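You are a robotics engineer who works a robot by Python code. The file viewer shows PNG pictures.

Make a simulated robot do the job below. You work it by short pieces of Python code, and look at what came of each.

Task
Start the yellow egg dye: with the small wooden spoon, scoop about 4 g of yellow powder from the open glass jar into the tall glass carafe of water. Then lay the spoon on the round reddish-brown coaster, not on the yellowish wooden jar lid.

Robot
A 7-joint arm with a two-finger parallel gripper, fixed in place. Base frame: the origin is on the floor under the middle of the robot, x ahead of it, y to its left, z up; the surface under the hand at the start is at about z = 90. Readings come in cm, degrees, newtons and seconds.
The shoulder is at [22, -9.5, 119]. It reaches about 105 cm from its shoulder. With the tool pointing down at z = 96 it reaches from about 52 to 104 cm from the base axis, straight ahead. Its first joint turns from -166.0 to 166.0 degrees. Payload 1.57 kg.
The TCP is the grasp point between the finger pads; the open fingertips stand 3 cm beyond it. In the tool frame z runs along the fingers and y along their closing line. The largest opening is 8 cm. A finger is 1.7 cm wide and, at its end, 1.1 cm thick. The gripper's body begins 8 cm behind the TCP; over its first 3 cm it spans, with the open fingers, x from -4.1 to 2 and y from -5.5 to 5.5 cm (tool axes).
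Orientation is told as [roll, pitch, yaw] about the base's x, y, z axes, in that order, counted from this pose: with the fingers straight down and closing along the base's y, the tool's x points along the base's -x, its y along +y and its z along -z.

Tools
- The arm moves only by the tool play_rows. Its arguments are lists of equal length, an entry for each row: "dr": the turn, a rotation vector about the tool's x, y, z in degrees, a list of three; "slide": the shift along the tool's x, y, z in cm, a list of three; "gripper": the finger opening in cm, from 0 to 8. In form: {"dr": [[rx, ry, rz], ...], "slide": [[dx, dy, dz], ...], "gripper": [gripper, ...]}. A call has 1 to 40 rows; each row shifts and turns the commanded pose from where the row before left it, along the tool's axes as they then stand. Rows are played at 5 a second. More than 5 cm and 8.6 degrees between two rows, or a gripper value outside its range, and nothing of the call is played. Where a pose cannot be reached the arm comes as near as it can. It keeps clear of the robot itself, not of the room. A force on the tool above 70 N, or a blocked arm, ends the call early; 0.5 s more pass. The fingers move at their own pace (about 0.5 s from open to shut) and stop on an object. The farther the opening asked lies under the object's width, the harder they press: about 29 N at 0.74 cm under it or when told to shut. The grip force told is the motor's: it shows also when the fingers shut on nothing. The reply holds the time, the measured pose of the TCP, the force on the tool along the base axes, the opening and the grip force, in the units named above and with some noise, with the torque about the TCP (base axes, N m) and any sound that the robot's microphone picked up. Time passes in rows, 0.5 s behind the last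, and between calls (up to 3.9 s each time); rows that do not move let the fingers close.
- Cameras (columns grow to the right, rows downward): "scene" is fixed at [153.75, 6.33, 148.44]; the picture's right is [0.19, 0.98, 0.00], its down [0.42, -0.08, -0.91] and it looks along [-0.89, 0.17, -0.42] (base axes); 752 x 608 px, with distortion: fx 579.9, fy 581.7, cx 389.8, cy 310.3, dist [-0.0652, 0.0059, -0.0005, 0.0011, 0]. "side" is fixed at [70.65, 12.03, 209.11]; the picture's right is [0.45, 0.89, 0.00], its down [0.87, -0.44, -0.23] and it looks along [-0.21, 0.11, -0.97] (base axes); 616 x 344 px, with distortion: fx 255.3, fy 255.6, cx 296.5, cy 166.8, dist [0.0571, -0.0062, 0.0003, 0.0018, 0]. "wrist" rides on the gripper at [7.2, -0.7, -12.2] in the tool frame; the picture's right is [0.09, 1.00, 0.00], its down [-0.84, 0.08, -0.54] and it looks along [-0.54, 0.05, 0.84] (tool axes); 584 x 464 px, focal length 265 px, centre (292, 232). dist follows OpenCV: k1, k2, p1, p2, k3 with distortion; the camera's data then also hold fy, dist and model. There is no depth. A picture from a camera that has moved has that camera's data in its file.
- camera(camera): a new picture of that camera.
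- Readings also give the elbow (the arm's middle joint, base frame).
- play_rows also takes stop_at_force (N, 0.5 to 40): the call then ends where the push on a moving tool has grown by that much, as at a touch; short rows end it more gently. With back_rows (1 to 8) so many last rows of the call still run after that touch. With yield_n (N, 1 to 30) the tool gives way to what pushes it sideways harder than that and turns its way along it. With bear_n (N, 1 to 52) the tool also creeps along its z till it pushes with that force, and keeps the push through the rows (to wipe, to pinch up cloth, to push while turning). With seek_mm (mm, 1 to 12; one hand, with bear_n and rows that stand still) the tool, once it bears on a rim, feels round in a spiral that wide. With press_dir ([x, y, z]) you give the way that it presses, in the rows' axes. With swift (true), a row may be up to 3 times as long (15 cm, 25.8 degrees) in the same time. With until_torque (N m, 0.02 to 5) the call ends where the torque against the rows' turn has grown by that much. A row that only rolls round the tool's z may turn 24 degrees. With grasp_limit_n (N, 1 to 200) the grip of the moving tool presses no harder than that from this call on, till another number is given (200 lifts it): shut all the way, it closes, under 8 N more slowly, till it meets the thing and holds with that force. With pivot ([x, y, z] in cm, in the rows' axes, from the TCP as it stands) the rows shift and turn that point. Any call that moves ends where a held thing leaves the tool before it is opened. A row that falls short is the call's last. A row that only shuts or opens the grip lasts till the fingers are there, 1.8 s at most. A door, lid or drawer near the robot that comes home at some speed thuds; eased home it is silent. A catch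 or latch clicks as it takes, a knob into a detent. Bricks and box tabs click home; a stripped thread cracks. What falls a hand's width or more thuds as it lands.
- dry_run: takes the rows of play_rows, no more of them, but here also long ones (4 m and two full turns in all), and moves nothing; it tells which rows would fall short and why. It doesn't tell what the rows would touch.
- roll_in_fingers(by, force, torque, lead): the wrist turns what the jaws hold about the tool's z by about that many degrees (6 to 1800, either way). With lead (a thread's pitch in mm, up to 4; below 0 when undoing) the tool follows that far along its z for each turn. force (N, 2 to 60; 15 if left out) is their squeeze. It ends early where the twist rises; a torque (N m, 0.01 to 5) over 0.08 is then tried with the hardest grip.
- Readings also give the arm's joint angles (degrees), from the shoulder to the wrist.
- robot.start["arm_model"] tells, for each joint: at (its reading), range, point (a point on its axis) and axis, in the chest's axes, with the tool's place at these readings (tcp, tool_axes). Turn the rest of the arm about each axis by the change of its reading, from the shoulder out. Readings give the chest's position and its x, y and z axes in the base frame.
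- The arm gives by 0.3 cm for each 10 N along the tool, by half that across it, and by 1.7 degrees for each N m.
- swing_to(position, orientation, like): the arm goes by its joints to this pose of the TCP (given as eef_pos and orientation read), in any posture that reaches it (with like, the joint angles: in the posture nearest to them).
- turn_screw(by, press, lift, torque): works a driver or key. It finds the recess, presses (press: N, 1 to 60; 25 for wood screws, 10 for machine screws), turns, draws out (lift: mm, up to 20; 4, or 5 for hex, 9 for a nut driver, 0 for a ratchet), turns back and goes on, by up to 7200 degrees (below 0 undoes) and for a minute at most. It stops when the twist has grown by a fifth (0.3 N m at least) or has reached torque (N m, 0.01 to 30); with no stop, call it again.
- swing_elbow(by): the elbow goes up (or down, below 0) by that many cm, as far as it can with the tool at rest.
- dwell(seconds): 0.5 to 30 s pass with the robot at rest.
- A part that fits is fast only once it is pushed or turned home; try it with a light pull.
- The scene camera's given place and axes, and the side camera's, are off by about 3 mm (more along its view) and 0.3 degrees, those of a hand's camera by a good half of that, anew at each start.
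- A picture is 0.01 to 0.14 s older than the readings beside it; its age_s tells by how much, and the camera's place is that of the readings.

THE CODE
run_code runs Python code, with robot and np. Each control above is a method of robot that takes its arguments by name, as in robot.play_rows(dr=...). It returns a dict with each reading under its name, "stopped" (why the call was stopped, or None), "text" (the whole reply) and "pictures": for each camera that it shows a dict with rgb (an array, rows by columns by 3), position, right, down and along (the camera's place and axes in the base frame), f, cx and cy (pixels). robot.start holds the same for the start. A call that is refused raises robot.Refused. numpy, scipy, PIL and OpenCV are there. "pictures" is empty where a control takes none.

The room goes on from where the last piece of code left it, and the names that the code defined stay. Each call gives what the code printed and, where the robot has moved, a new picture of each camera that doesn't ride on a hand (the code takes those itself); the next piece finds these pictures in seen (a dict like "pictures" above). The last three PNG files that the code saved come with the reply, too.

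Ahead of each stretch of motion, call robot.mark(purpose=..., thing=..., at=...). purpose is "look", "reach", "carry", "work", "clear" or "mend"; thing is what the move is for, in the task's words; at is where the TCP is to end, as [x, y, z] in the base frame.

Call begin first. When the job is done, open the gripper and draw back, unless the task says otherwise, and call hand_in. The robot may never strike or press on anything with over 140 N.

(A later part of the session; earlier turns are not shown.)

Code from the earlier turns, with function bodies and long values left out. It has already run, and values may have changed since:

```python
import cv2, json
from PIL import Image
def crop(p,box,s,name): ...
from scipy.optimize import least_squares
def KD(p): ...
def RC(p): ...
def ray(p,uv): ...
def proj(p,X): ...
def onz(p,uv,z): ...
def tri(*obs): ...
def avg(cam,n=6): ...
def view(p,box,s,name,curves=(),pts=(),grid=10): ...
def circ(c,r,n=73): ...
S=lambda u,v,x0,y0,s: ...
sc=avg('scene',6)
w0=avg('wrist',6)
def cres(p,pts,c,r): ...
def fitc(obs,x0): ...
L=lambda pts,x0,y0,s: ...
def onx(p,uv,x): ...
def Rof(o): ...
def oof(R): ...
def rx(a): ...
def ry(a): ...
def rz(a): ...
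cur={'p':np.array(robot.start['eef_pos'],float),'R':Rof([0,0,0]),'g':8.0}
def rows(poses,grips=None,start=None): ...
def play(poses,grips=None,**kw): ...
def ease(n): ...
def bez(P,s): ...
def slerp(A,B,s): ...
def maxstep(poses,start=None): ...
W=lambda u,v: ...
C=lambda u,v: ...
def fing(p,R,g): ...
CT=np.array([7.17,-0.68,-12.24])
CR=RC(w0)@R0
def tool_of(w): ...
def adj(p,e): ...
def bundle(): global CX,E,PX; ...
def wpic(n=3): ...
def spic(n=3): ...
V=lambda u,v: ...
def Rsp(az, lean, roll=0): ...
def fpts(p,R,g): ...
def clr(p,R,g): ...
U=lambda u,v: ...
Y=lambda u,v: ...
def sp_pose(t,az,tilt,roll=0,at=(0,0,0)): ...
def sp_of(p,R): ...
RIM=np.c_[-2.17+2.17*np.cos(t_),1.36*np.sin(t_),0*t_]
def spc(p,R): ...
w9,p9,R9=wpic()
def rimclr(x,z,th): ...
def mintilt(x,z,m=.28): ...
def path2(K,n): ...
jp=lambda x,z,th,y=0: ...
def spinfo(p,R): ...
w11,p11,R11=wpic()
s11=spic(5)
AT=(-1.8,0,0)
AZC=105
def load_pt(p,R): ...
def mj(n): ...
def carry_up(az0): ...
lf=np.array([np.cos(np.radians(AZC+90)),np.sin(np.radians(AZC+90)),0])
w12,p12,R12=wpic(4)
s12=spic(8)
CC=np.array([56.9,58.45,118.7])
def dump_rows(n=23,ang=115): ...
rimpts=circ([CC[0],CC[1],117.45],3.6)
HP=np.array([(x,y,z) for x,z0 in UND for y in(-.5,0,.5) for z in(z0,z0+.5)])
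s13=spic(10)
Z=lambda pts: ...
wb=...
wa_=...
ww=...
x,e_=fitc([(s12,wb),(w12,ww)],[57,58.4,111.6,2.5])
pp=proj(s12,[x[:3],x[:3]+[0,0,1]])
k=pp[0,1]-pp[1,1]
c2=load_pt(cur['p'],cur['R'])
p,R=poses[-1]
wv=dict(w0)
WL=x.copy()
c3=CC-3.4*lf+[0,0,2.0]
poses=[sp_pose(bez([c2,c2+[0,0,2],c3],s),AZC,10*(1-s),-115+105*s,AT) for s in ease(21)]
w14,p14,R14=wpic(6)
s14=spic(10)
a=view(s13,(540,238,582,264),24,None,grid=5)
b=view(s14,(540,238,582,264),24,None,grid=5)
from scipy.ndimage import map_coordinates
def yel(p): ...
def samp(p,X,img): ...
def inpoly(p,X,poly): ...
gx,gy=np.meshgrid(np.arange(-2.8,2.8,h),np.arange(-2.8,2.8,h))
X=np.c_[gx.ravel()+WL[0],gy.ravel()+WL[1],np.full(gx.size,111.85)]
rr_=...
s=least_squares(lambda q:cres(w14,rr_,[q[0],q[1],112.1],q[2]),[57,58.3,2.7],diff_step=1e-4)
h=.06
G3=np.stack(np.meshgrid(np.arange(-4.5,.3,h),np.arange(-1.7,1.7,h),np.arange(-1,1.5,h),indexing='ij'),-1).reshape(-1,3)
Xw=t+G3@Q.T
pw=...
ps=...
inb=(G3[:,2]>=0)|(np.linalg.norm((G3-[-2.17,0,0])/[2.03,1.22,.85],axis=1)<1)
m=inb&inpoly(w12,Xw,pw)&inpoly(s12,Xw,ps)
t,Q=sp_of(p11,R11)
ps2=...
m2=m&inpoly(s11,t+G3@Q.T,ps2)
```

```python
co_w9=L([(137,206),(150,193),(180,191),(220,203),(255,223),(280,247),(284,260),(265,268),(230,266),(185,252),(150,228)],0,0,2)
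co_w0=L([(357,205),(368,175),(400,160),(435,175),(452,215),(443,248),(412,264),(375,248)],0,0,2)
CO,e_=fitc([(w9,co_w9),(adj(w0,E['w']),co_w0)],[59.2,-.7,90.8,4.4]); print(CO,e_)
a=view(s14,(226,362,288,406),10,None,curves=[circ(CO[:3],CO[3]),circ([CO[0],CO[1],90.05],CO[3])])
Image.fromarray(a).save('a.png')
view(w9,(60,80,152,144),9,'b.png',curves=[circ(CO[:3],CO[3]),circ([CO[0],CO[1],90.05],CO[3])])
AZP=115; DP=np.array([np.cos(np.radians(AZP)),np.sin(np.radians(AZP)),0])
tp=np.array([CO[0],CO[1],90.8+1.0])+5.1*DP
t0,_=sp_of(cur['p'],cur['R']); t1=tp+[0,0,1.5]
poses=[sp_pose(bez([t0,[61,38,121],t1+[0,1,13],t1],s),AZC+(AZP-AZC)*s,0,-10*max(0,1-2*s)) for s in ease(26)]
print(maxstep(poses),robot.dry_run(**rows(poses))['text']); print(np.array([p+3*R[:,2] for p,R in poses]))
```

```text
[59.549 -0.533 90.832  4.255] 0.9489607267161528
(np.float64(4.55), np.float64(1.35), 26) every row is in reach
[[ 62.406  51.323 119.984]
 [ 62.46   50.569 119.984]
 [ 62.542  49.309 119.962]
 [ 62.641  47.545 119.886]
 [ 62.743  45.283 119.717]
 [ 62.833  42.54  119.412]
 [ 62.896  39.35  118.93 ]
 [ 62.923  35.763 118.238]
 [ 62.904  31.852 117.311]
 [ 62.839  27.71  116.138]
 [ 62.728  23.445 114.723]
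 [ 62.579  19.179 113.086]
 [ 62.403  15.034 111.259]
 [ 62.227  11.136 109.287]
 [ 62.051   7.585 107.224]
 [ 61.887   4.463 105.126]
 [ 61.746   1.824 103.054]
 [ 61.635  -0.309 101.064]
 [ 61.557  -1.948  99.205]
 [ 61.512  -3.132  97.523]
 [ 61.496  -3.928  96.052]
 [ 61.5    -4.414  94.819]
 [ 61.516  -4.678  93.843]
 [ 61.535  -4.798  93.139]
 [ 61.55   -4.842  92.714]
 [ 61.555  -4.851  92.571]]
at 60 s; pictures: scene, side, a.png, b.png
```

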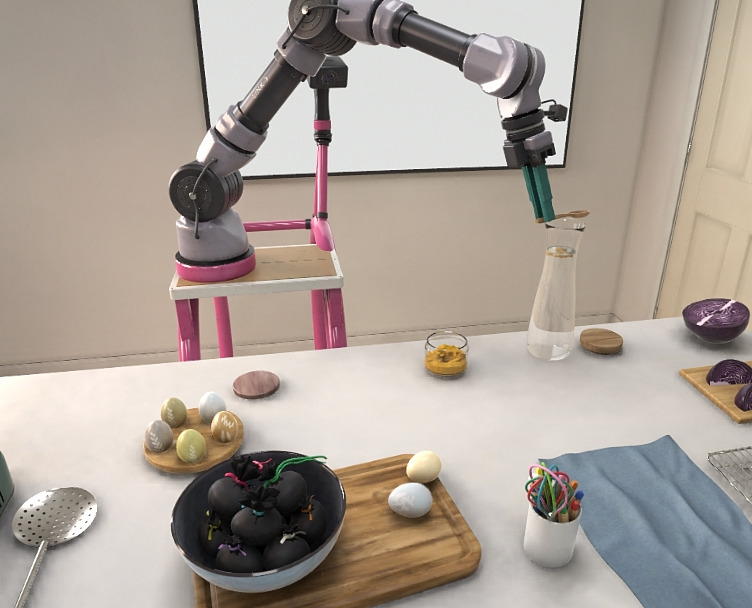

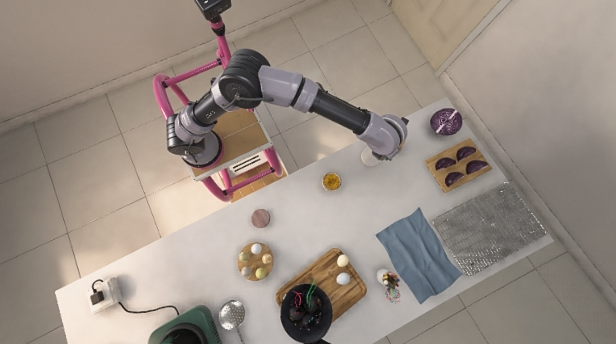

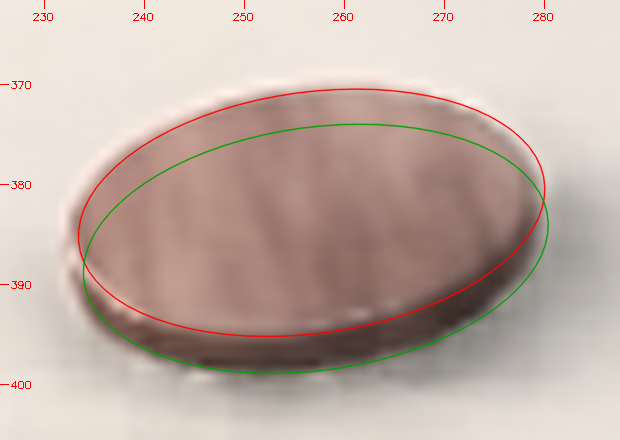

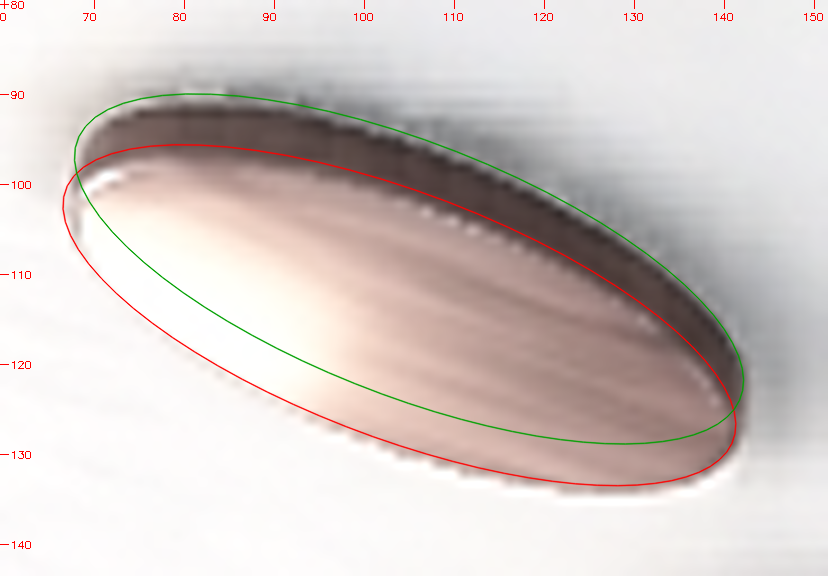

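```python
tp=np.array([CO[0]-.15,CO[1],90.85+1.05])+4.9*DP
t1=tp+[0,0,1.2]
poses=[sp_pose(bez([t0,[61,38,121],t1+[0,1,13],t1],s),AZC+(AZP-AZC)*s,-1.3*s,-10*max(0,1-2*s)) for s in ease(26)]
pf,Rf=sp_pose(tp,AZP,-1.3)
robot.mark(purpose='carry',thing='small wooden spoon onto the round reddish-brown coaster',at=pf.round(1).tolist())
r=play(poses)
w15,p15,R15=wpic(3); s15=spic(3)
print(sp_of(p15,R15)[0])
view(w15,(190,0,430,240),4,'a.png',curves=spc(p15,R15)[:1]+[circ(CO[:3],CO[3])],grid=50)
view(s15,(200,345,300,415),10,'b.png',curves=spc(p15,R15))
```

```text
clock: 66.0
eef_pos: [61.77, -5.93, 94.86]
orientation: [0.5, 16.3, -65.3]
contact_force: [-0.4, 0.2, -0.7]
moment: [-0.01, 0.02, -0.02]
opening: 1.15
grip_force: 28.9
joint angles: [-14.3, 36.2, -20.2, 129.9, 41.2, 40.1, 4.3]
elbow: [50.06, -3.72, 151.88]
joints allow a turn about the tool's z of: [250.0, -280.0]
chest position: [22.14, -0.11, 118.81]
chest axes: [[1.0, 0.0, -0.001], [0.0, 1.0, 0.0005], [0.001, -0.0005, 1.0]]
cmd [61.824 -5.779 95.029] [  0.166  16.19  -65.266]
tool [61.909 -5.84  94.793] [  0.581  16.204 -65.348]
[57.458  3.868 92.866]
at 66 s; pictures: scene, side, a.png, b.png
```

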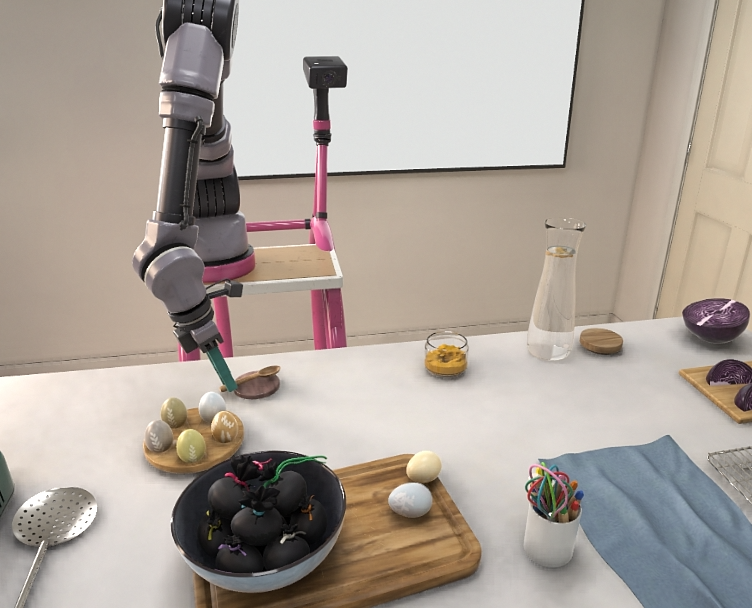

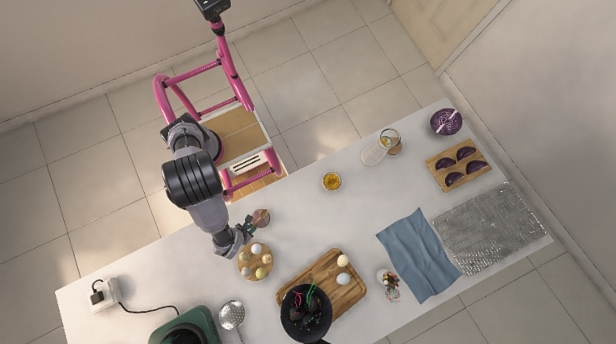

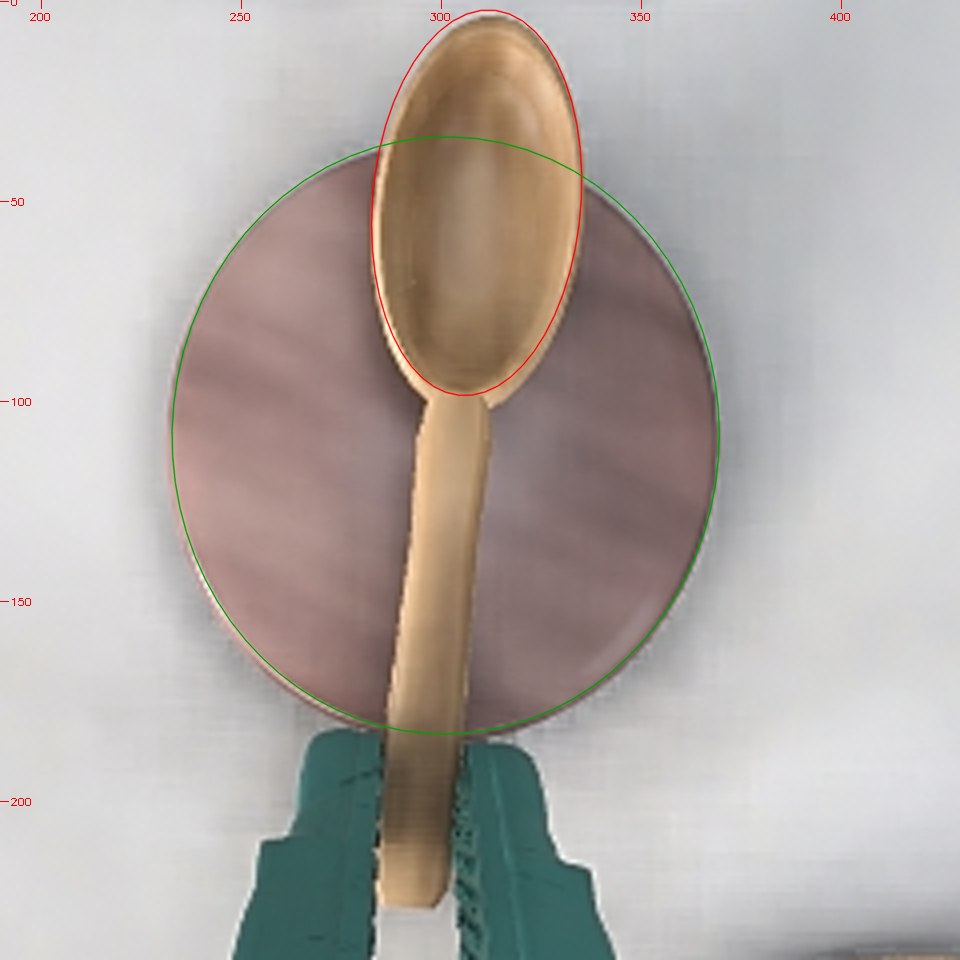

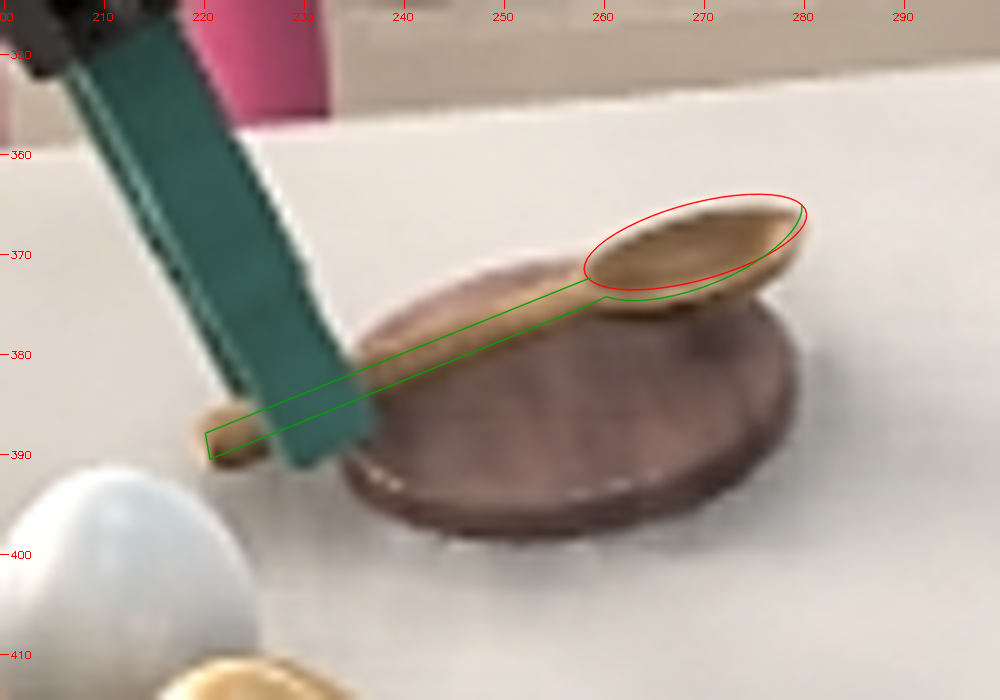

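```python
pa=cur['p'].copy()
r=play([(pa-[0,0,.9*s],cur['R']) for s in ease(5)],stop_at_force=3)
pend=cur['p']+[0,-2,16]
robot.mark(purpose='clear',thing='small wooden spoon on the coaster',at=pend.round(1).tolist())
r=play([(cur['p'],cur['R'])],3.2)
w16,p16,R16=wpic(3); s16=spic(3)
view(w16,(190,0,430,240),4,'a.png',curves=spc(p16,R16)[:1]+[circ(CO[:3],CO[3])],grid=50)
view(s16,(200,345,300,415),10,'b.png')
```

```text
clock: 67.7
eef_pos: [61.78, -5.86, 94.05]
orientation: [0.5, 16.4, -65.3]
contact_force: [1.0, -0.5, 0.2]
moment: [-0.03, -0.01, -0.02]
opening: 1.16
grip_force: 29.2
joint angles: [-13.6, 37.2, -19.4, 129.9, 42.6, 39.2, 3.3]
elbow: [50.95, -3.82, 151.42]
joints allow a turn about the tool's z of: [250.0, -280.0]
chest position: [22.14, -0.11, 118.81]
chest axes: [[1.0, 0.0, -0.001], [0.0, 1.0, 0.0005], [0.001, -0.0005, 1.0]]
stopped in row 5: the force on the tool changed by as much as was asked; the commanded pose now lies on the row's line, as far along as the tool got
cmd [61.78 -5.86 94.05] [  0.5  16.4 -65.3]
clock: 68.5
eef_pos: [61.79, -5.84, 94.05]
orientation: [0.4, 16.4, -65.3]
contact_force: [0.4, 0.8, -0.1]
mean force: [-0.13, -0.11, 0.11]
moment: [-0.02, -0.01, -0.03]
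opening: 3.15
grip_force: 0.2
joint angles: [-13.7, 37.2, -19.3, 129.8, 42.5, 39.3, 3.5]
elbow: [51.05, -3.6, 151.31]
joints allow a turn about the tool's z of: [250.0, -280.0]
chest position: [22.14, -0.11, 118.81]
chest axes: [[1.0, 0.0, -0.001], [0.0, 1.0, 0.0005], [0.001, -0.0005, 1.0]]
cmd [61.78 -5.86 94.05] [  0.5  16.4 -65.3]
tool [61.89  -5.864 94.087] [  0.521  16.292 -65.31 ]
at 69 s; pictures: scene, side, a.png, b.png
```

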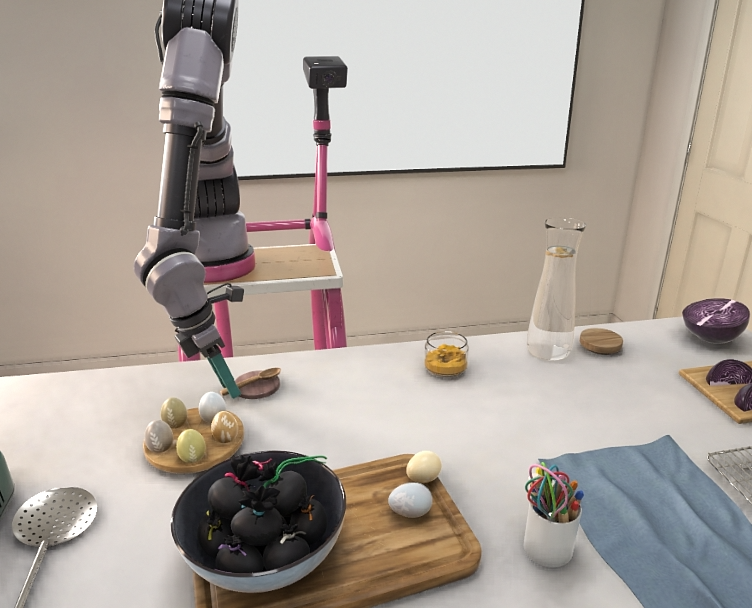

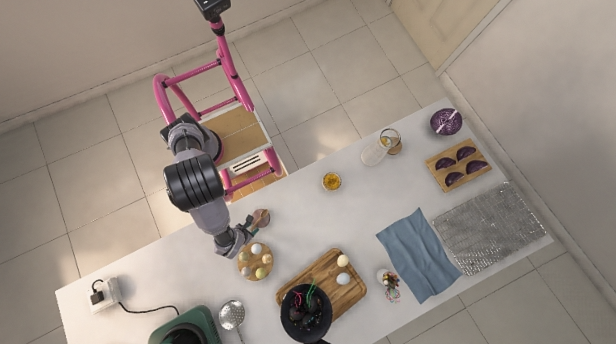

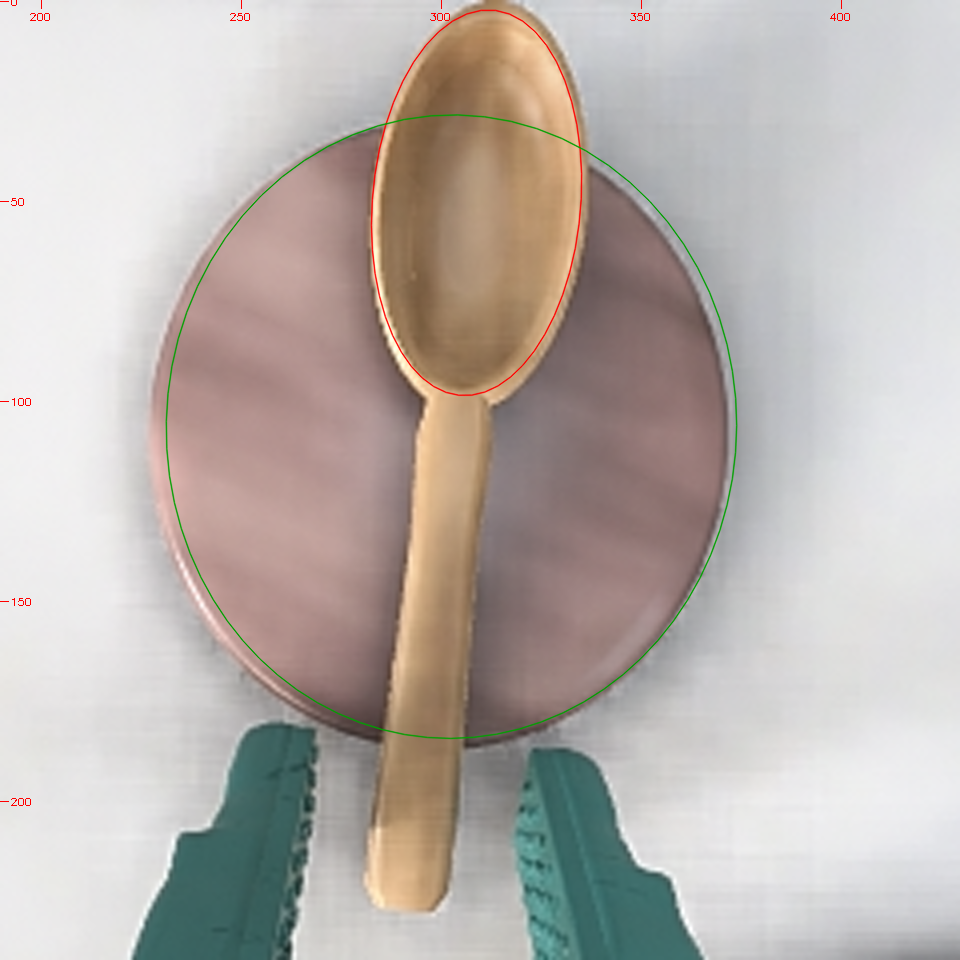

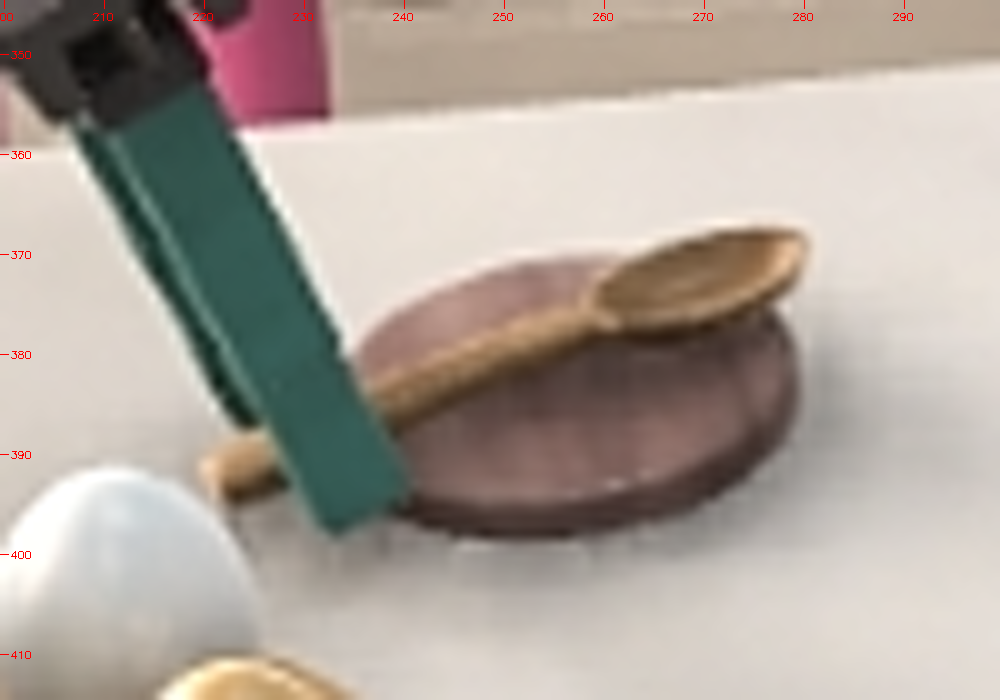

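```python
pa=cur['p'].copy(); ss=ease(10)
r=play([(bez([pa,pend],s),cur['R']) for s in ss],3.2+4.8*np.clip((ss-.15)/.7,0,1))
w17,p17,R17=wpic(3); s17=spic(6); sd17=avg('side',4)
view(w17,(0,0,584,464),2,'a.png',grid=0)
Image.fromarray(np.vstack([view(sc,(190,205,640,420),2.5,None,grid=0),view(s17,(190,205,640,420),2.5,None,grid=0)])).save('b.png')
Image.fromarray(np.abs(s17['rgb'].astype(int)-sc['rgb']).sum(2).clip(0,255).astype(np.uint8)).save('c.png')
```

```text
clock: 70.8
eef_pos: [61.47, -7.92, 110.19]
orientation: [0.6, 16.3, -65.3]
contact_force: [-1.0, 0.2, -0.2]
moment: [-0.02, -0.04, -0.01]
opening: 8.0
grip_force: 0.2
joint angles: [-21.4, 17.2, -30.6, 127.0, 13.6, 59.5, 19.3]
elbow: [37.79, -5.4, 159.66]
joints allow a turn about the tool's z of: [250.0, -210.0]
chest position: [22.12, -0.12, 118.81]
chest axes: [[1.0, 0.0, -0.0008], [0.0, 1.0, 0.0005], [0.0008, -0.0005, 1.0]]
cmd [ 61.78  -7.86 110.05] [  0.5  16.4 -65.3]
tool [ 61.732  -7.67  110.121] [  0.541  16.051 -65.435]
at 71 s; pictures: scene, side, a.png, b.png, c.png
```

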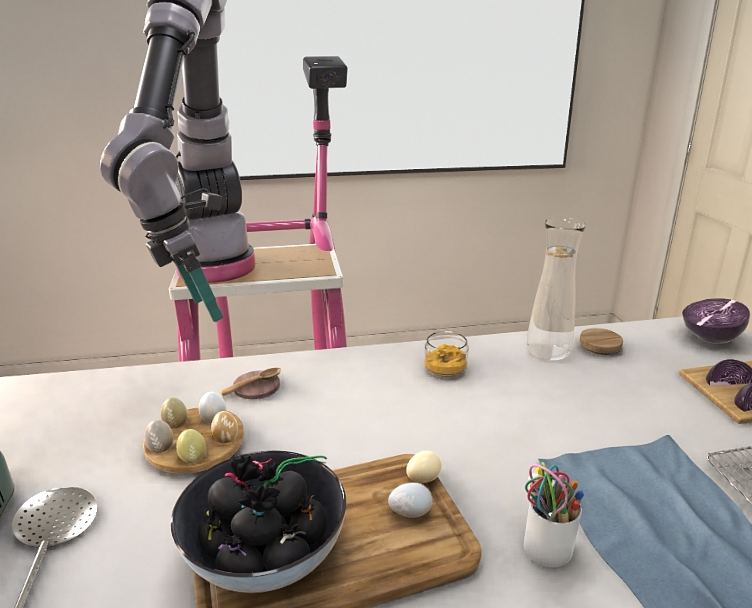

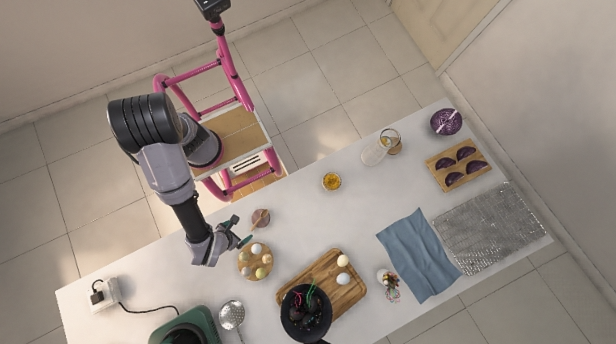

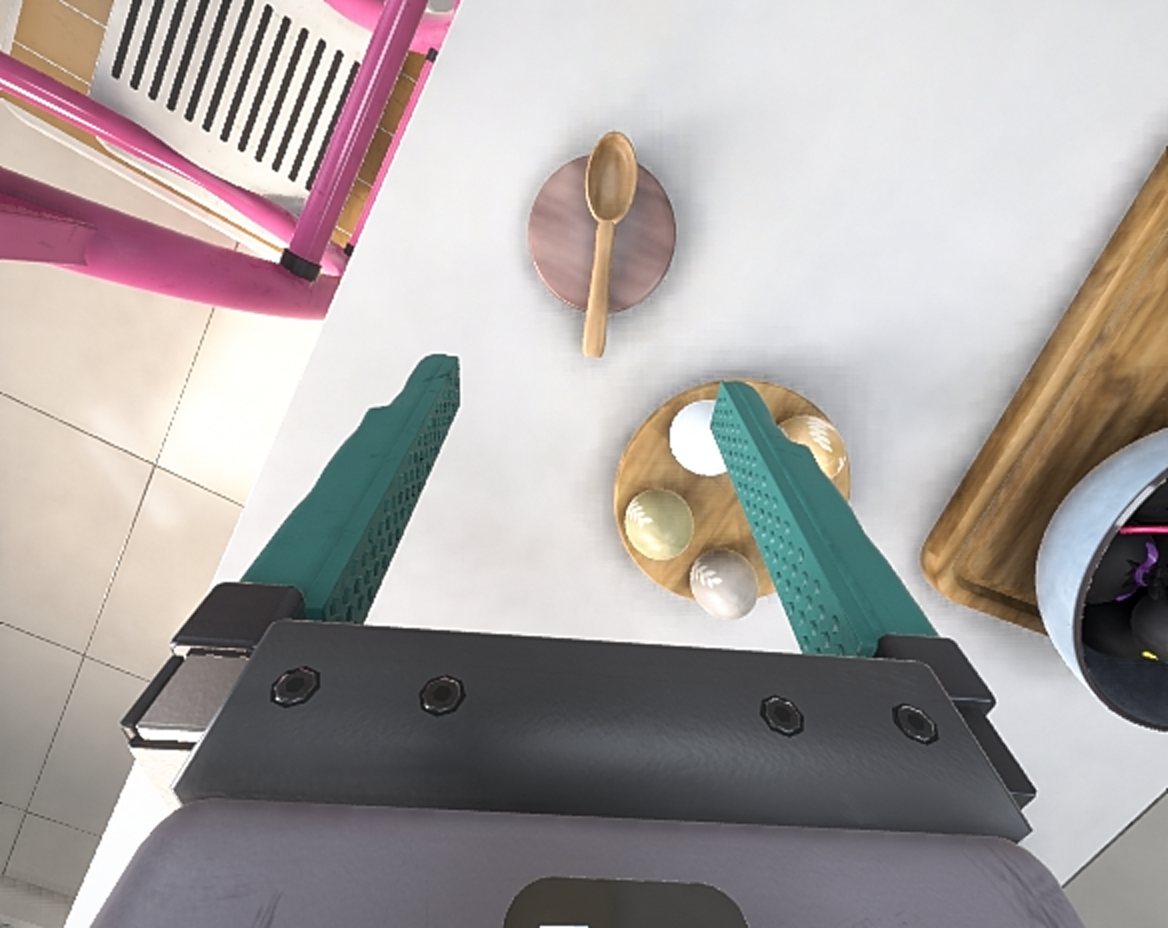

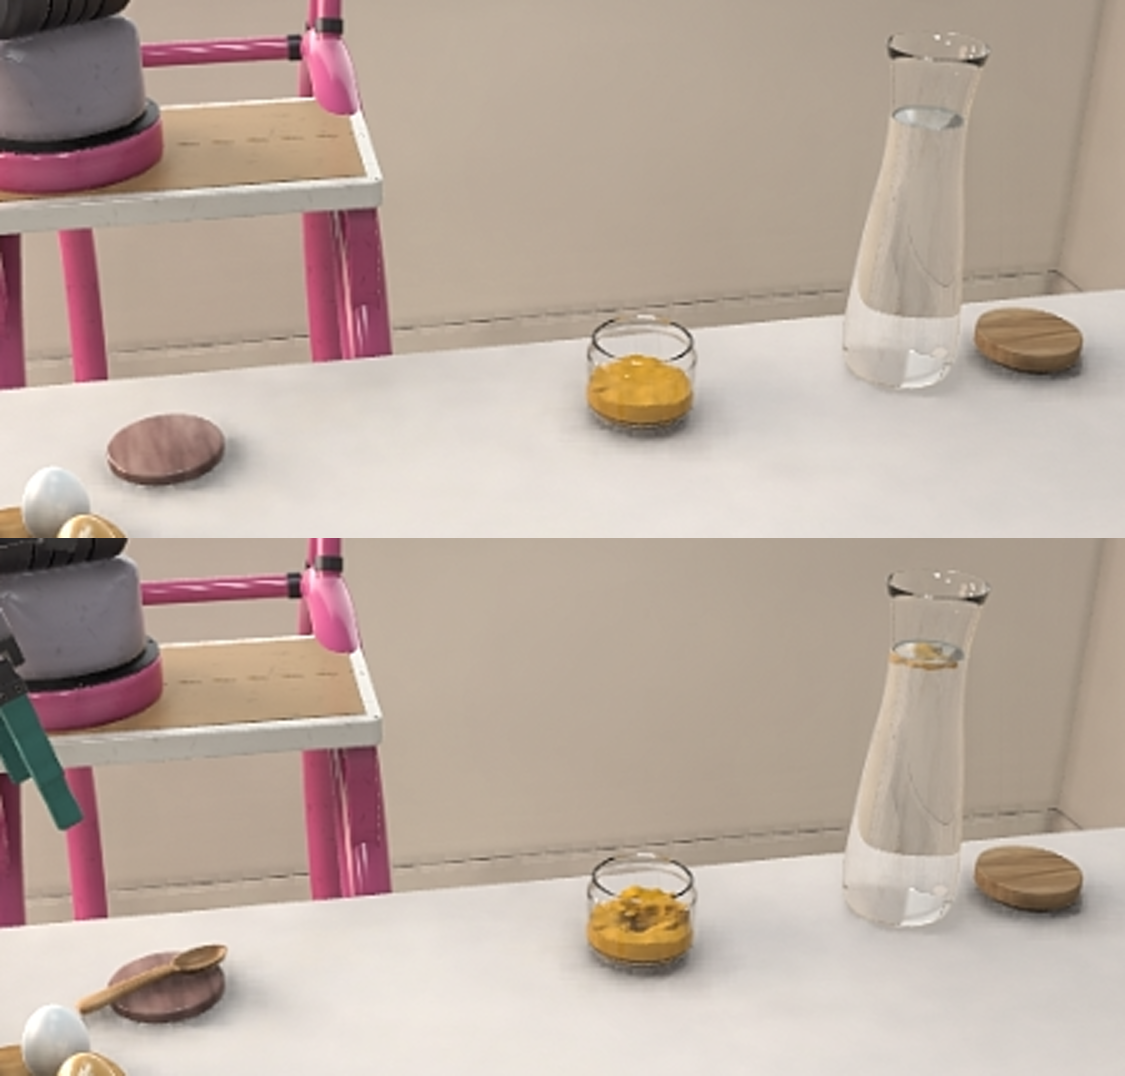

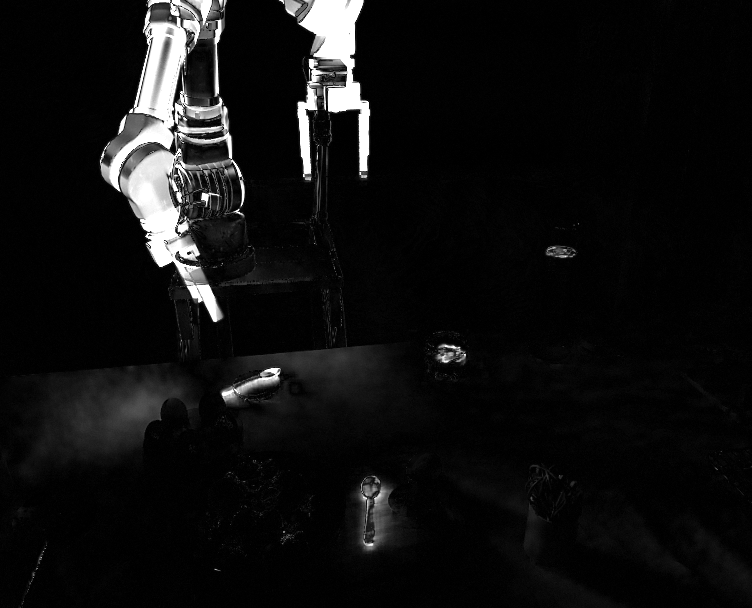

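Request:
hand_in()

```text
Handed in.
```

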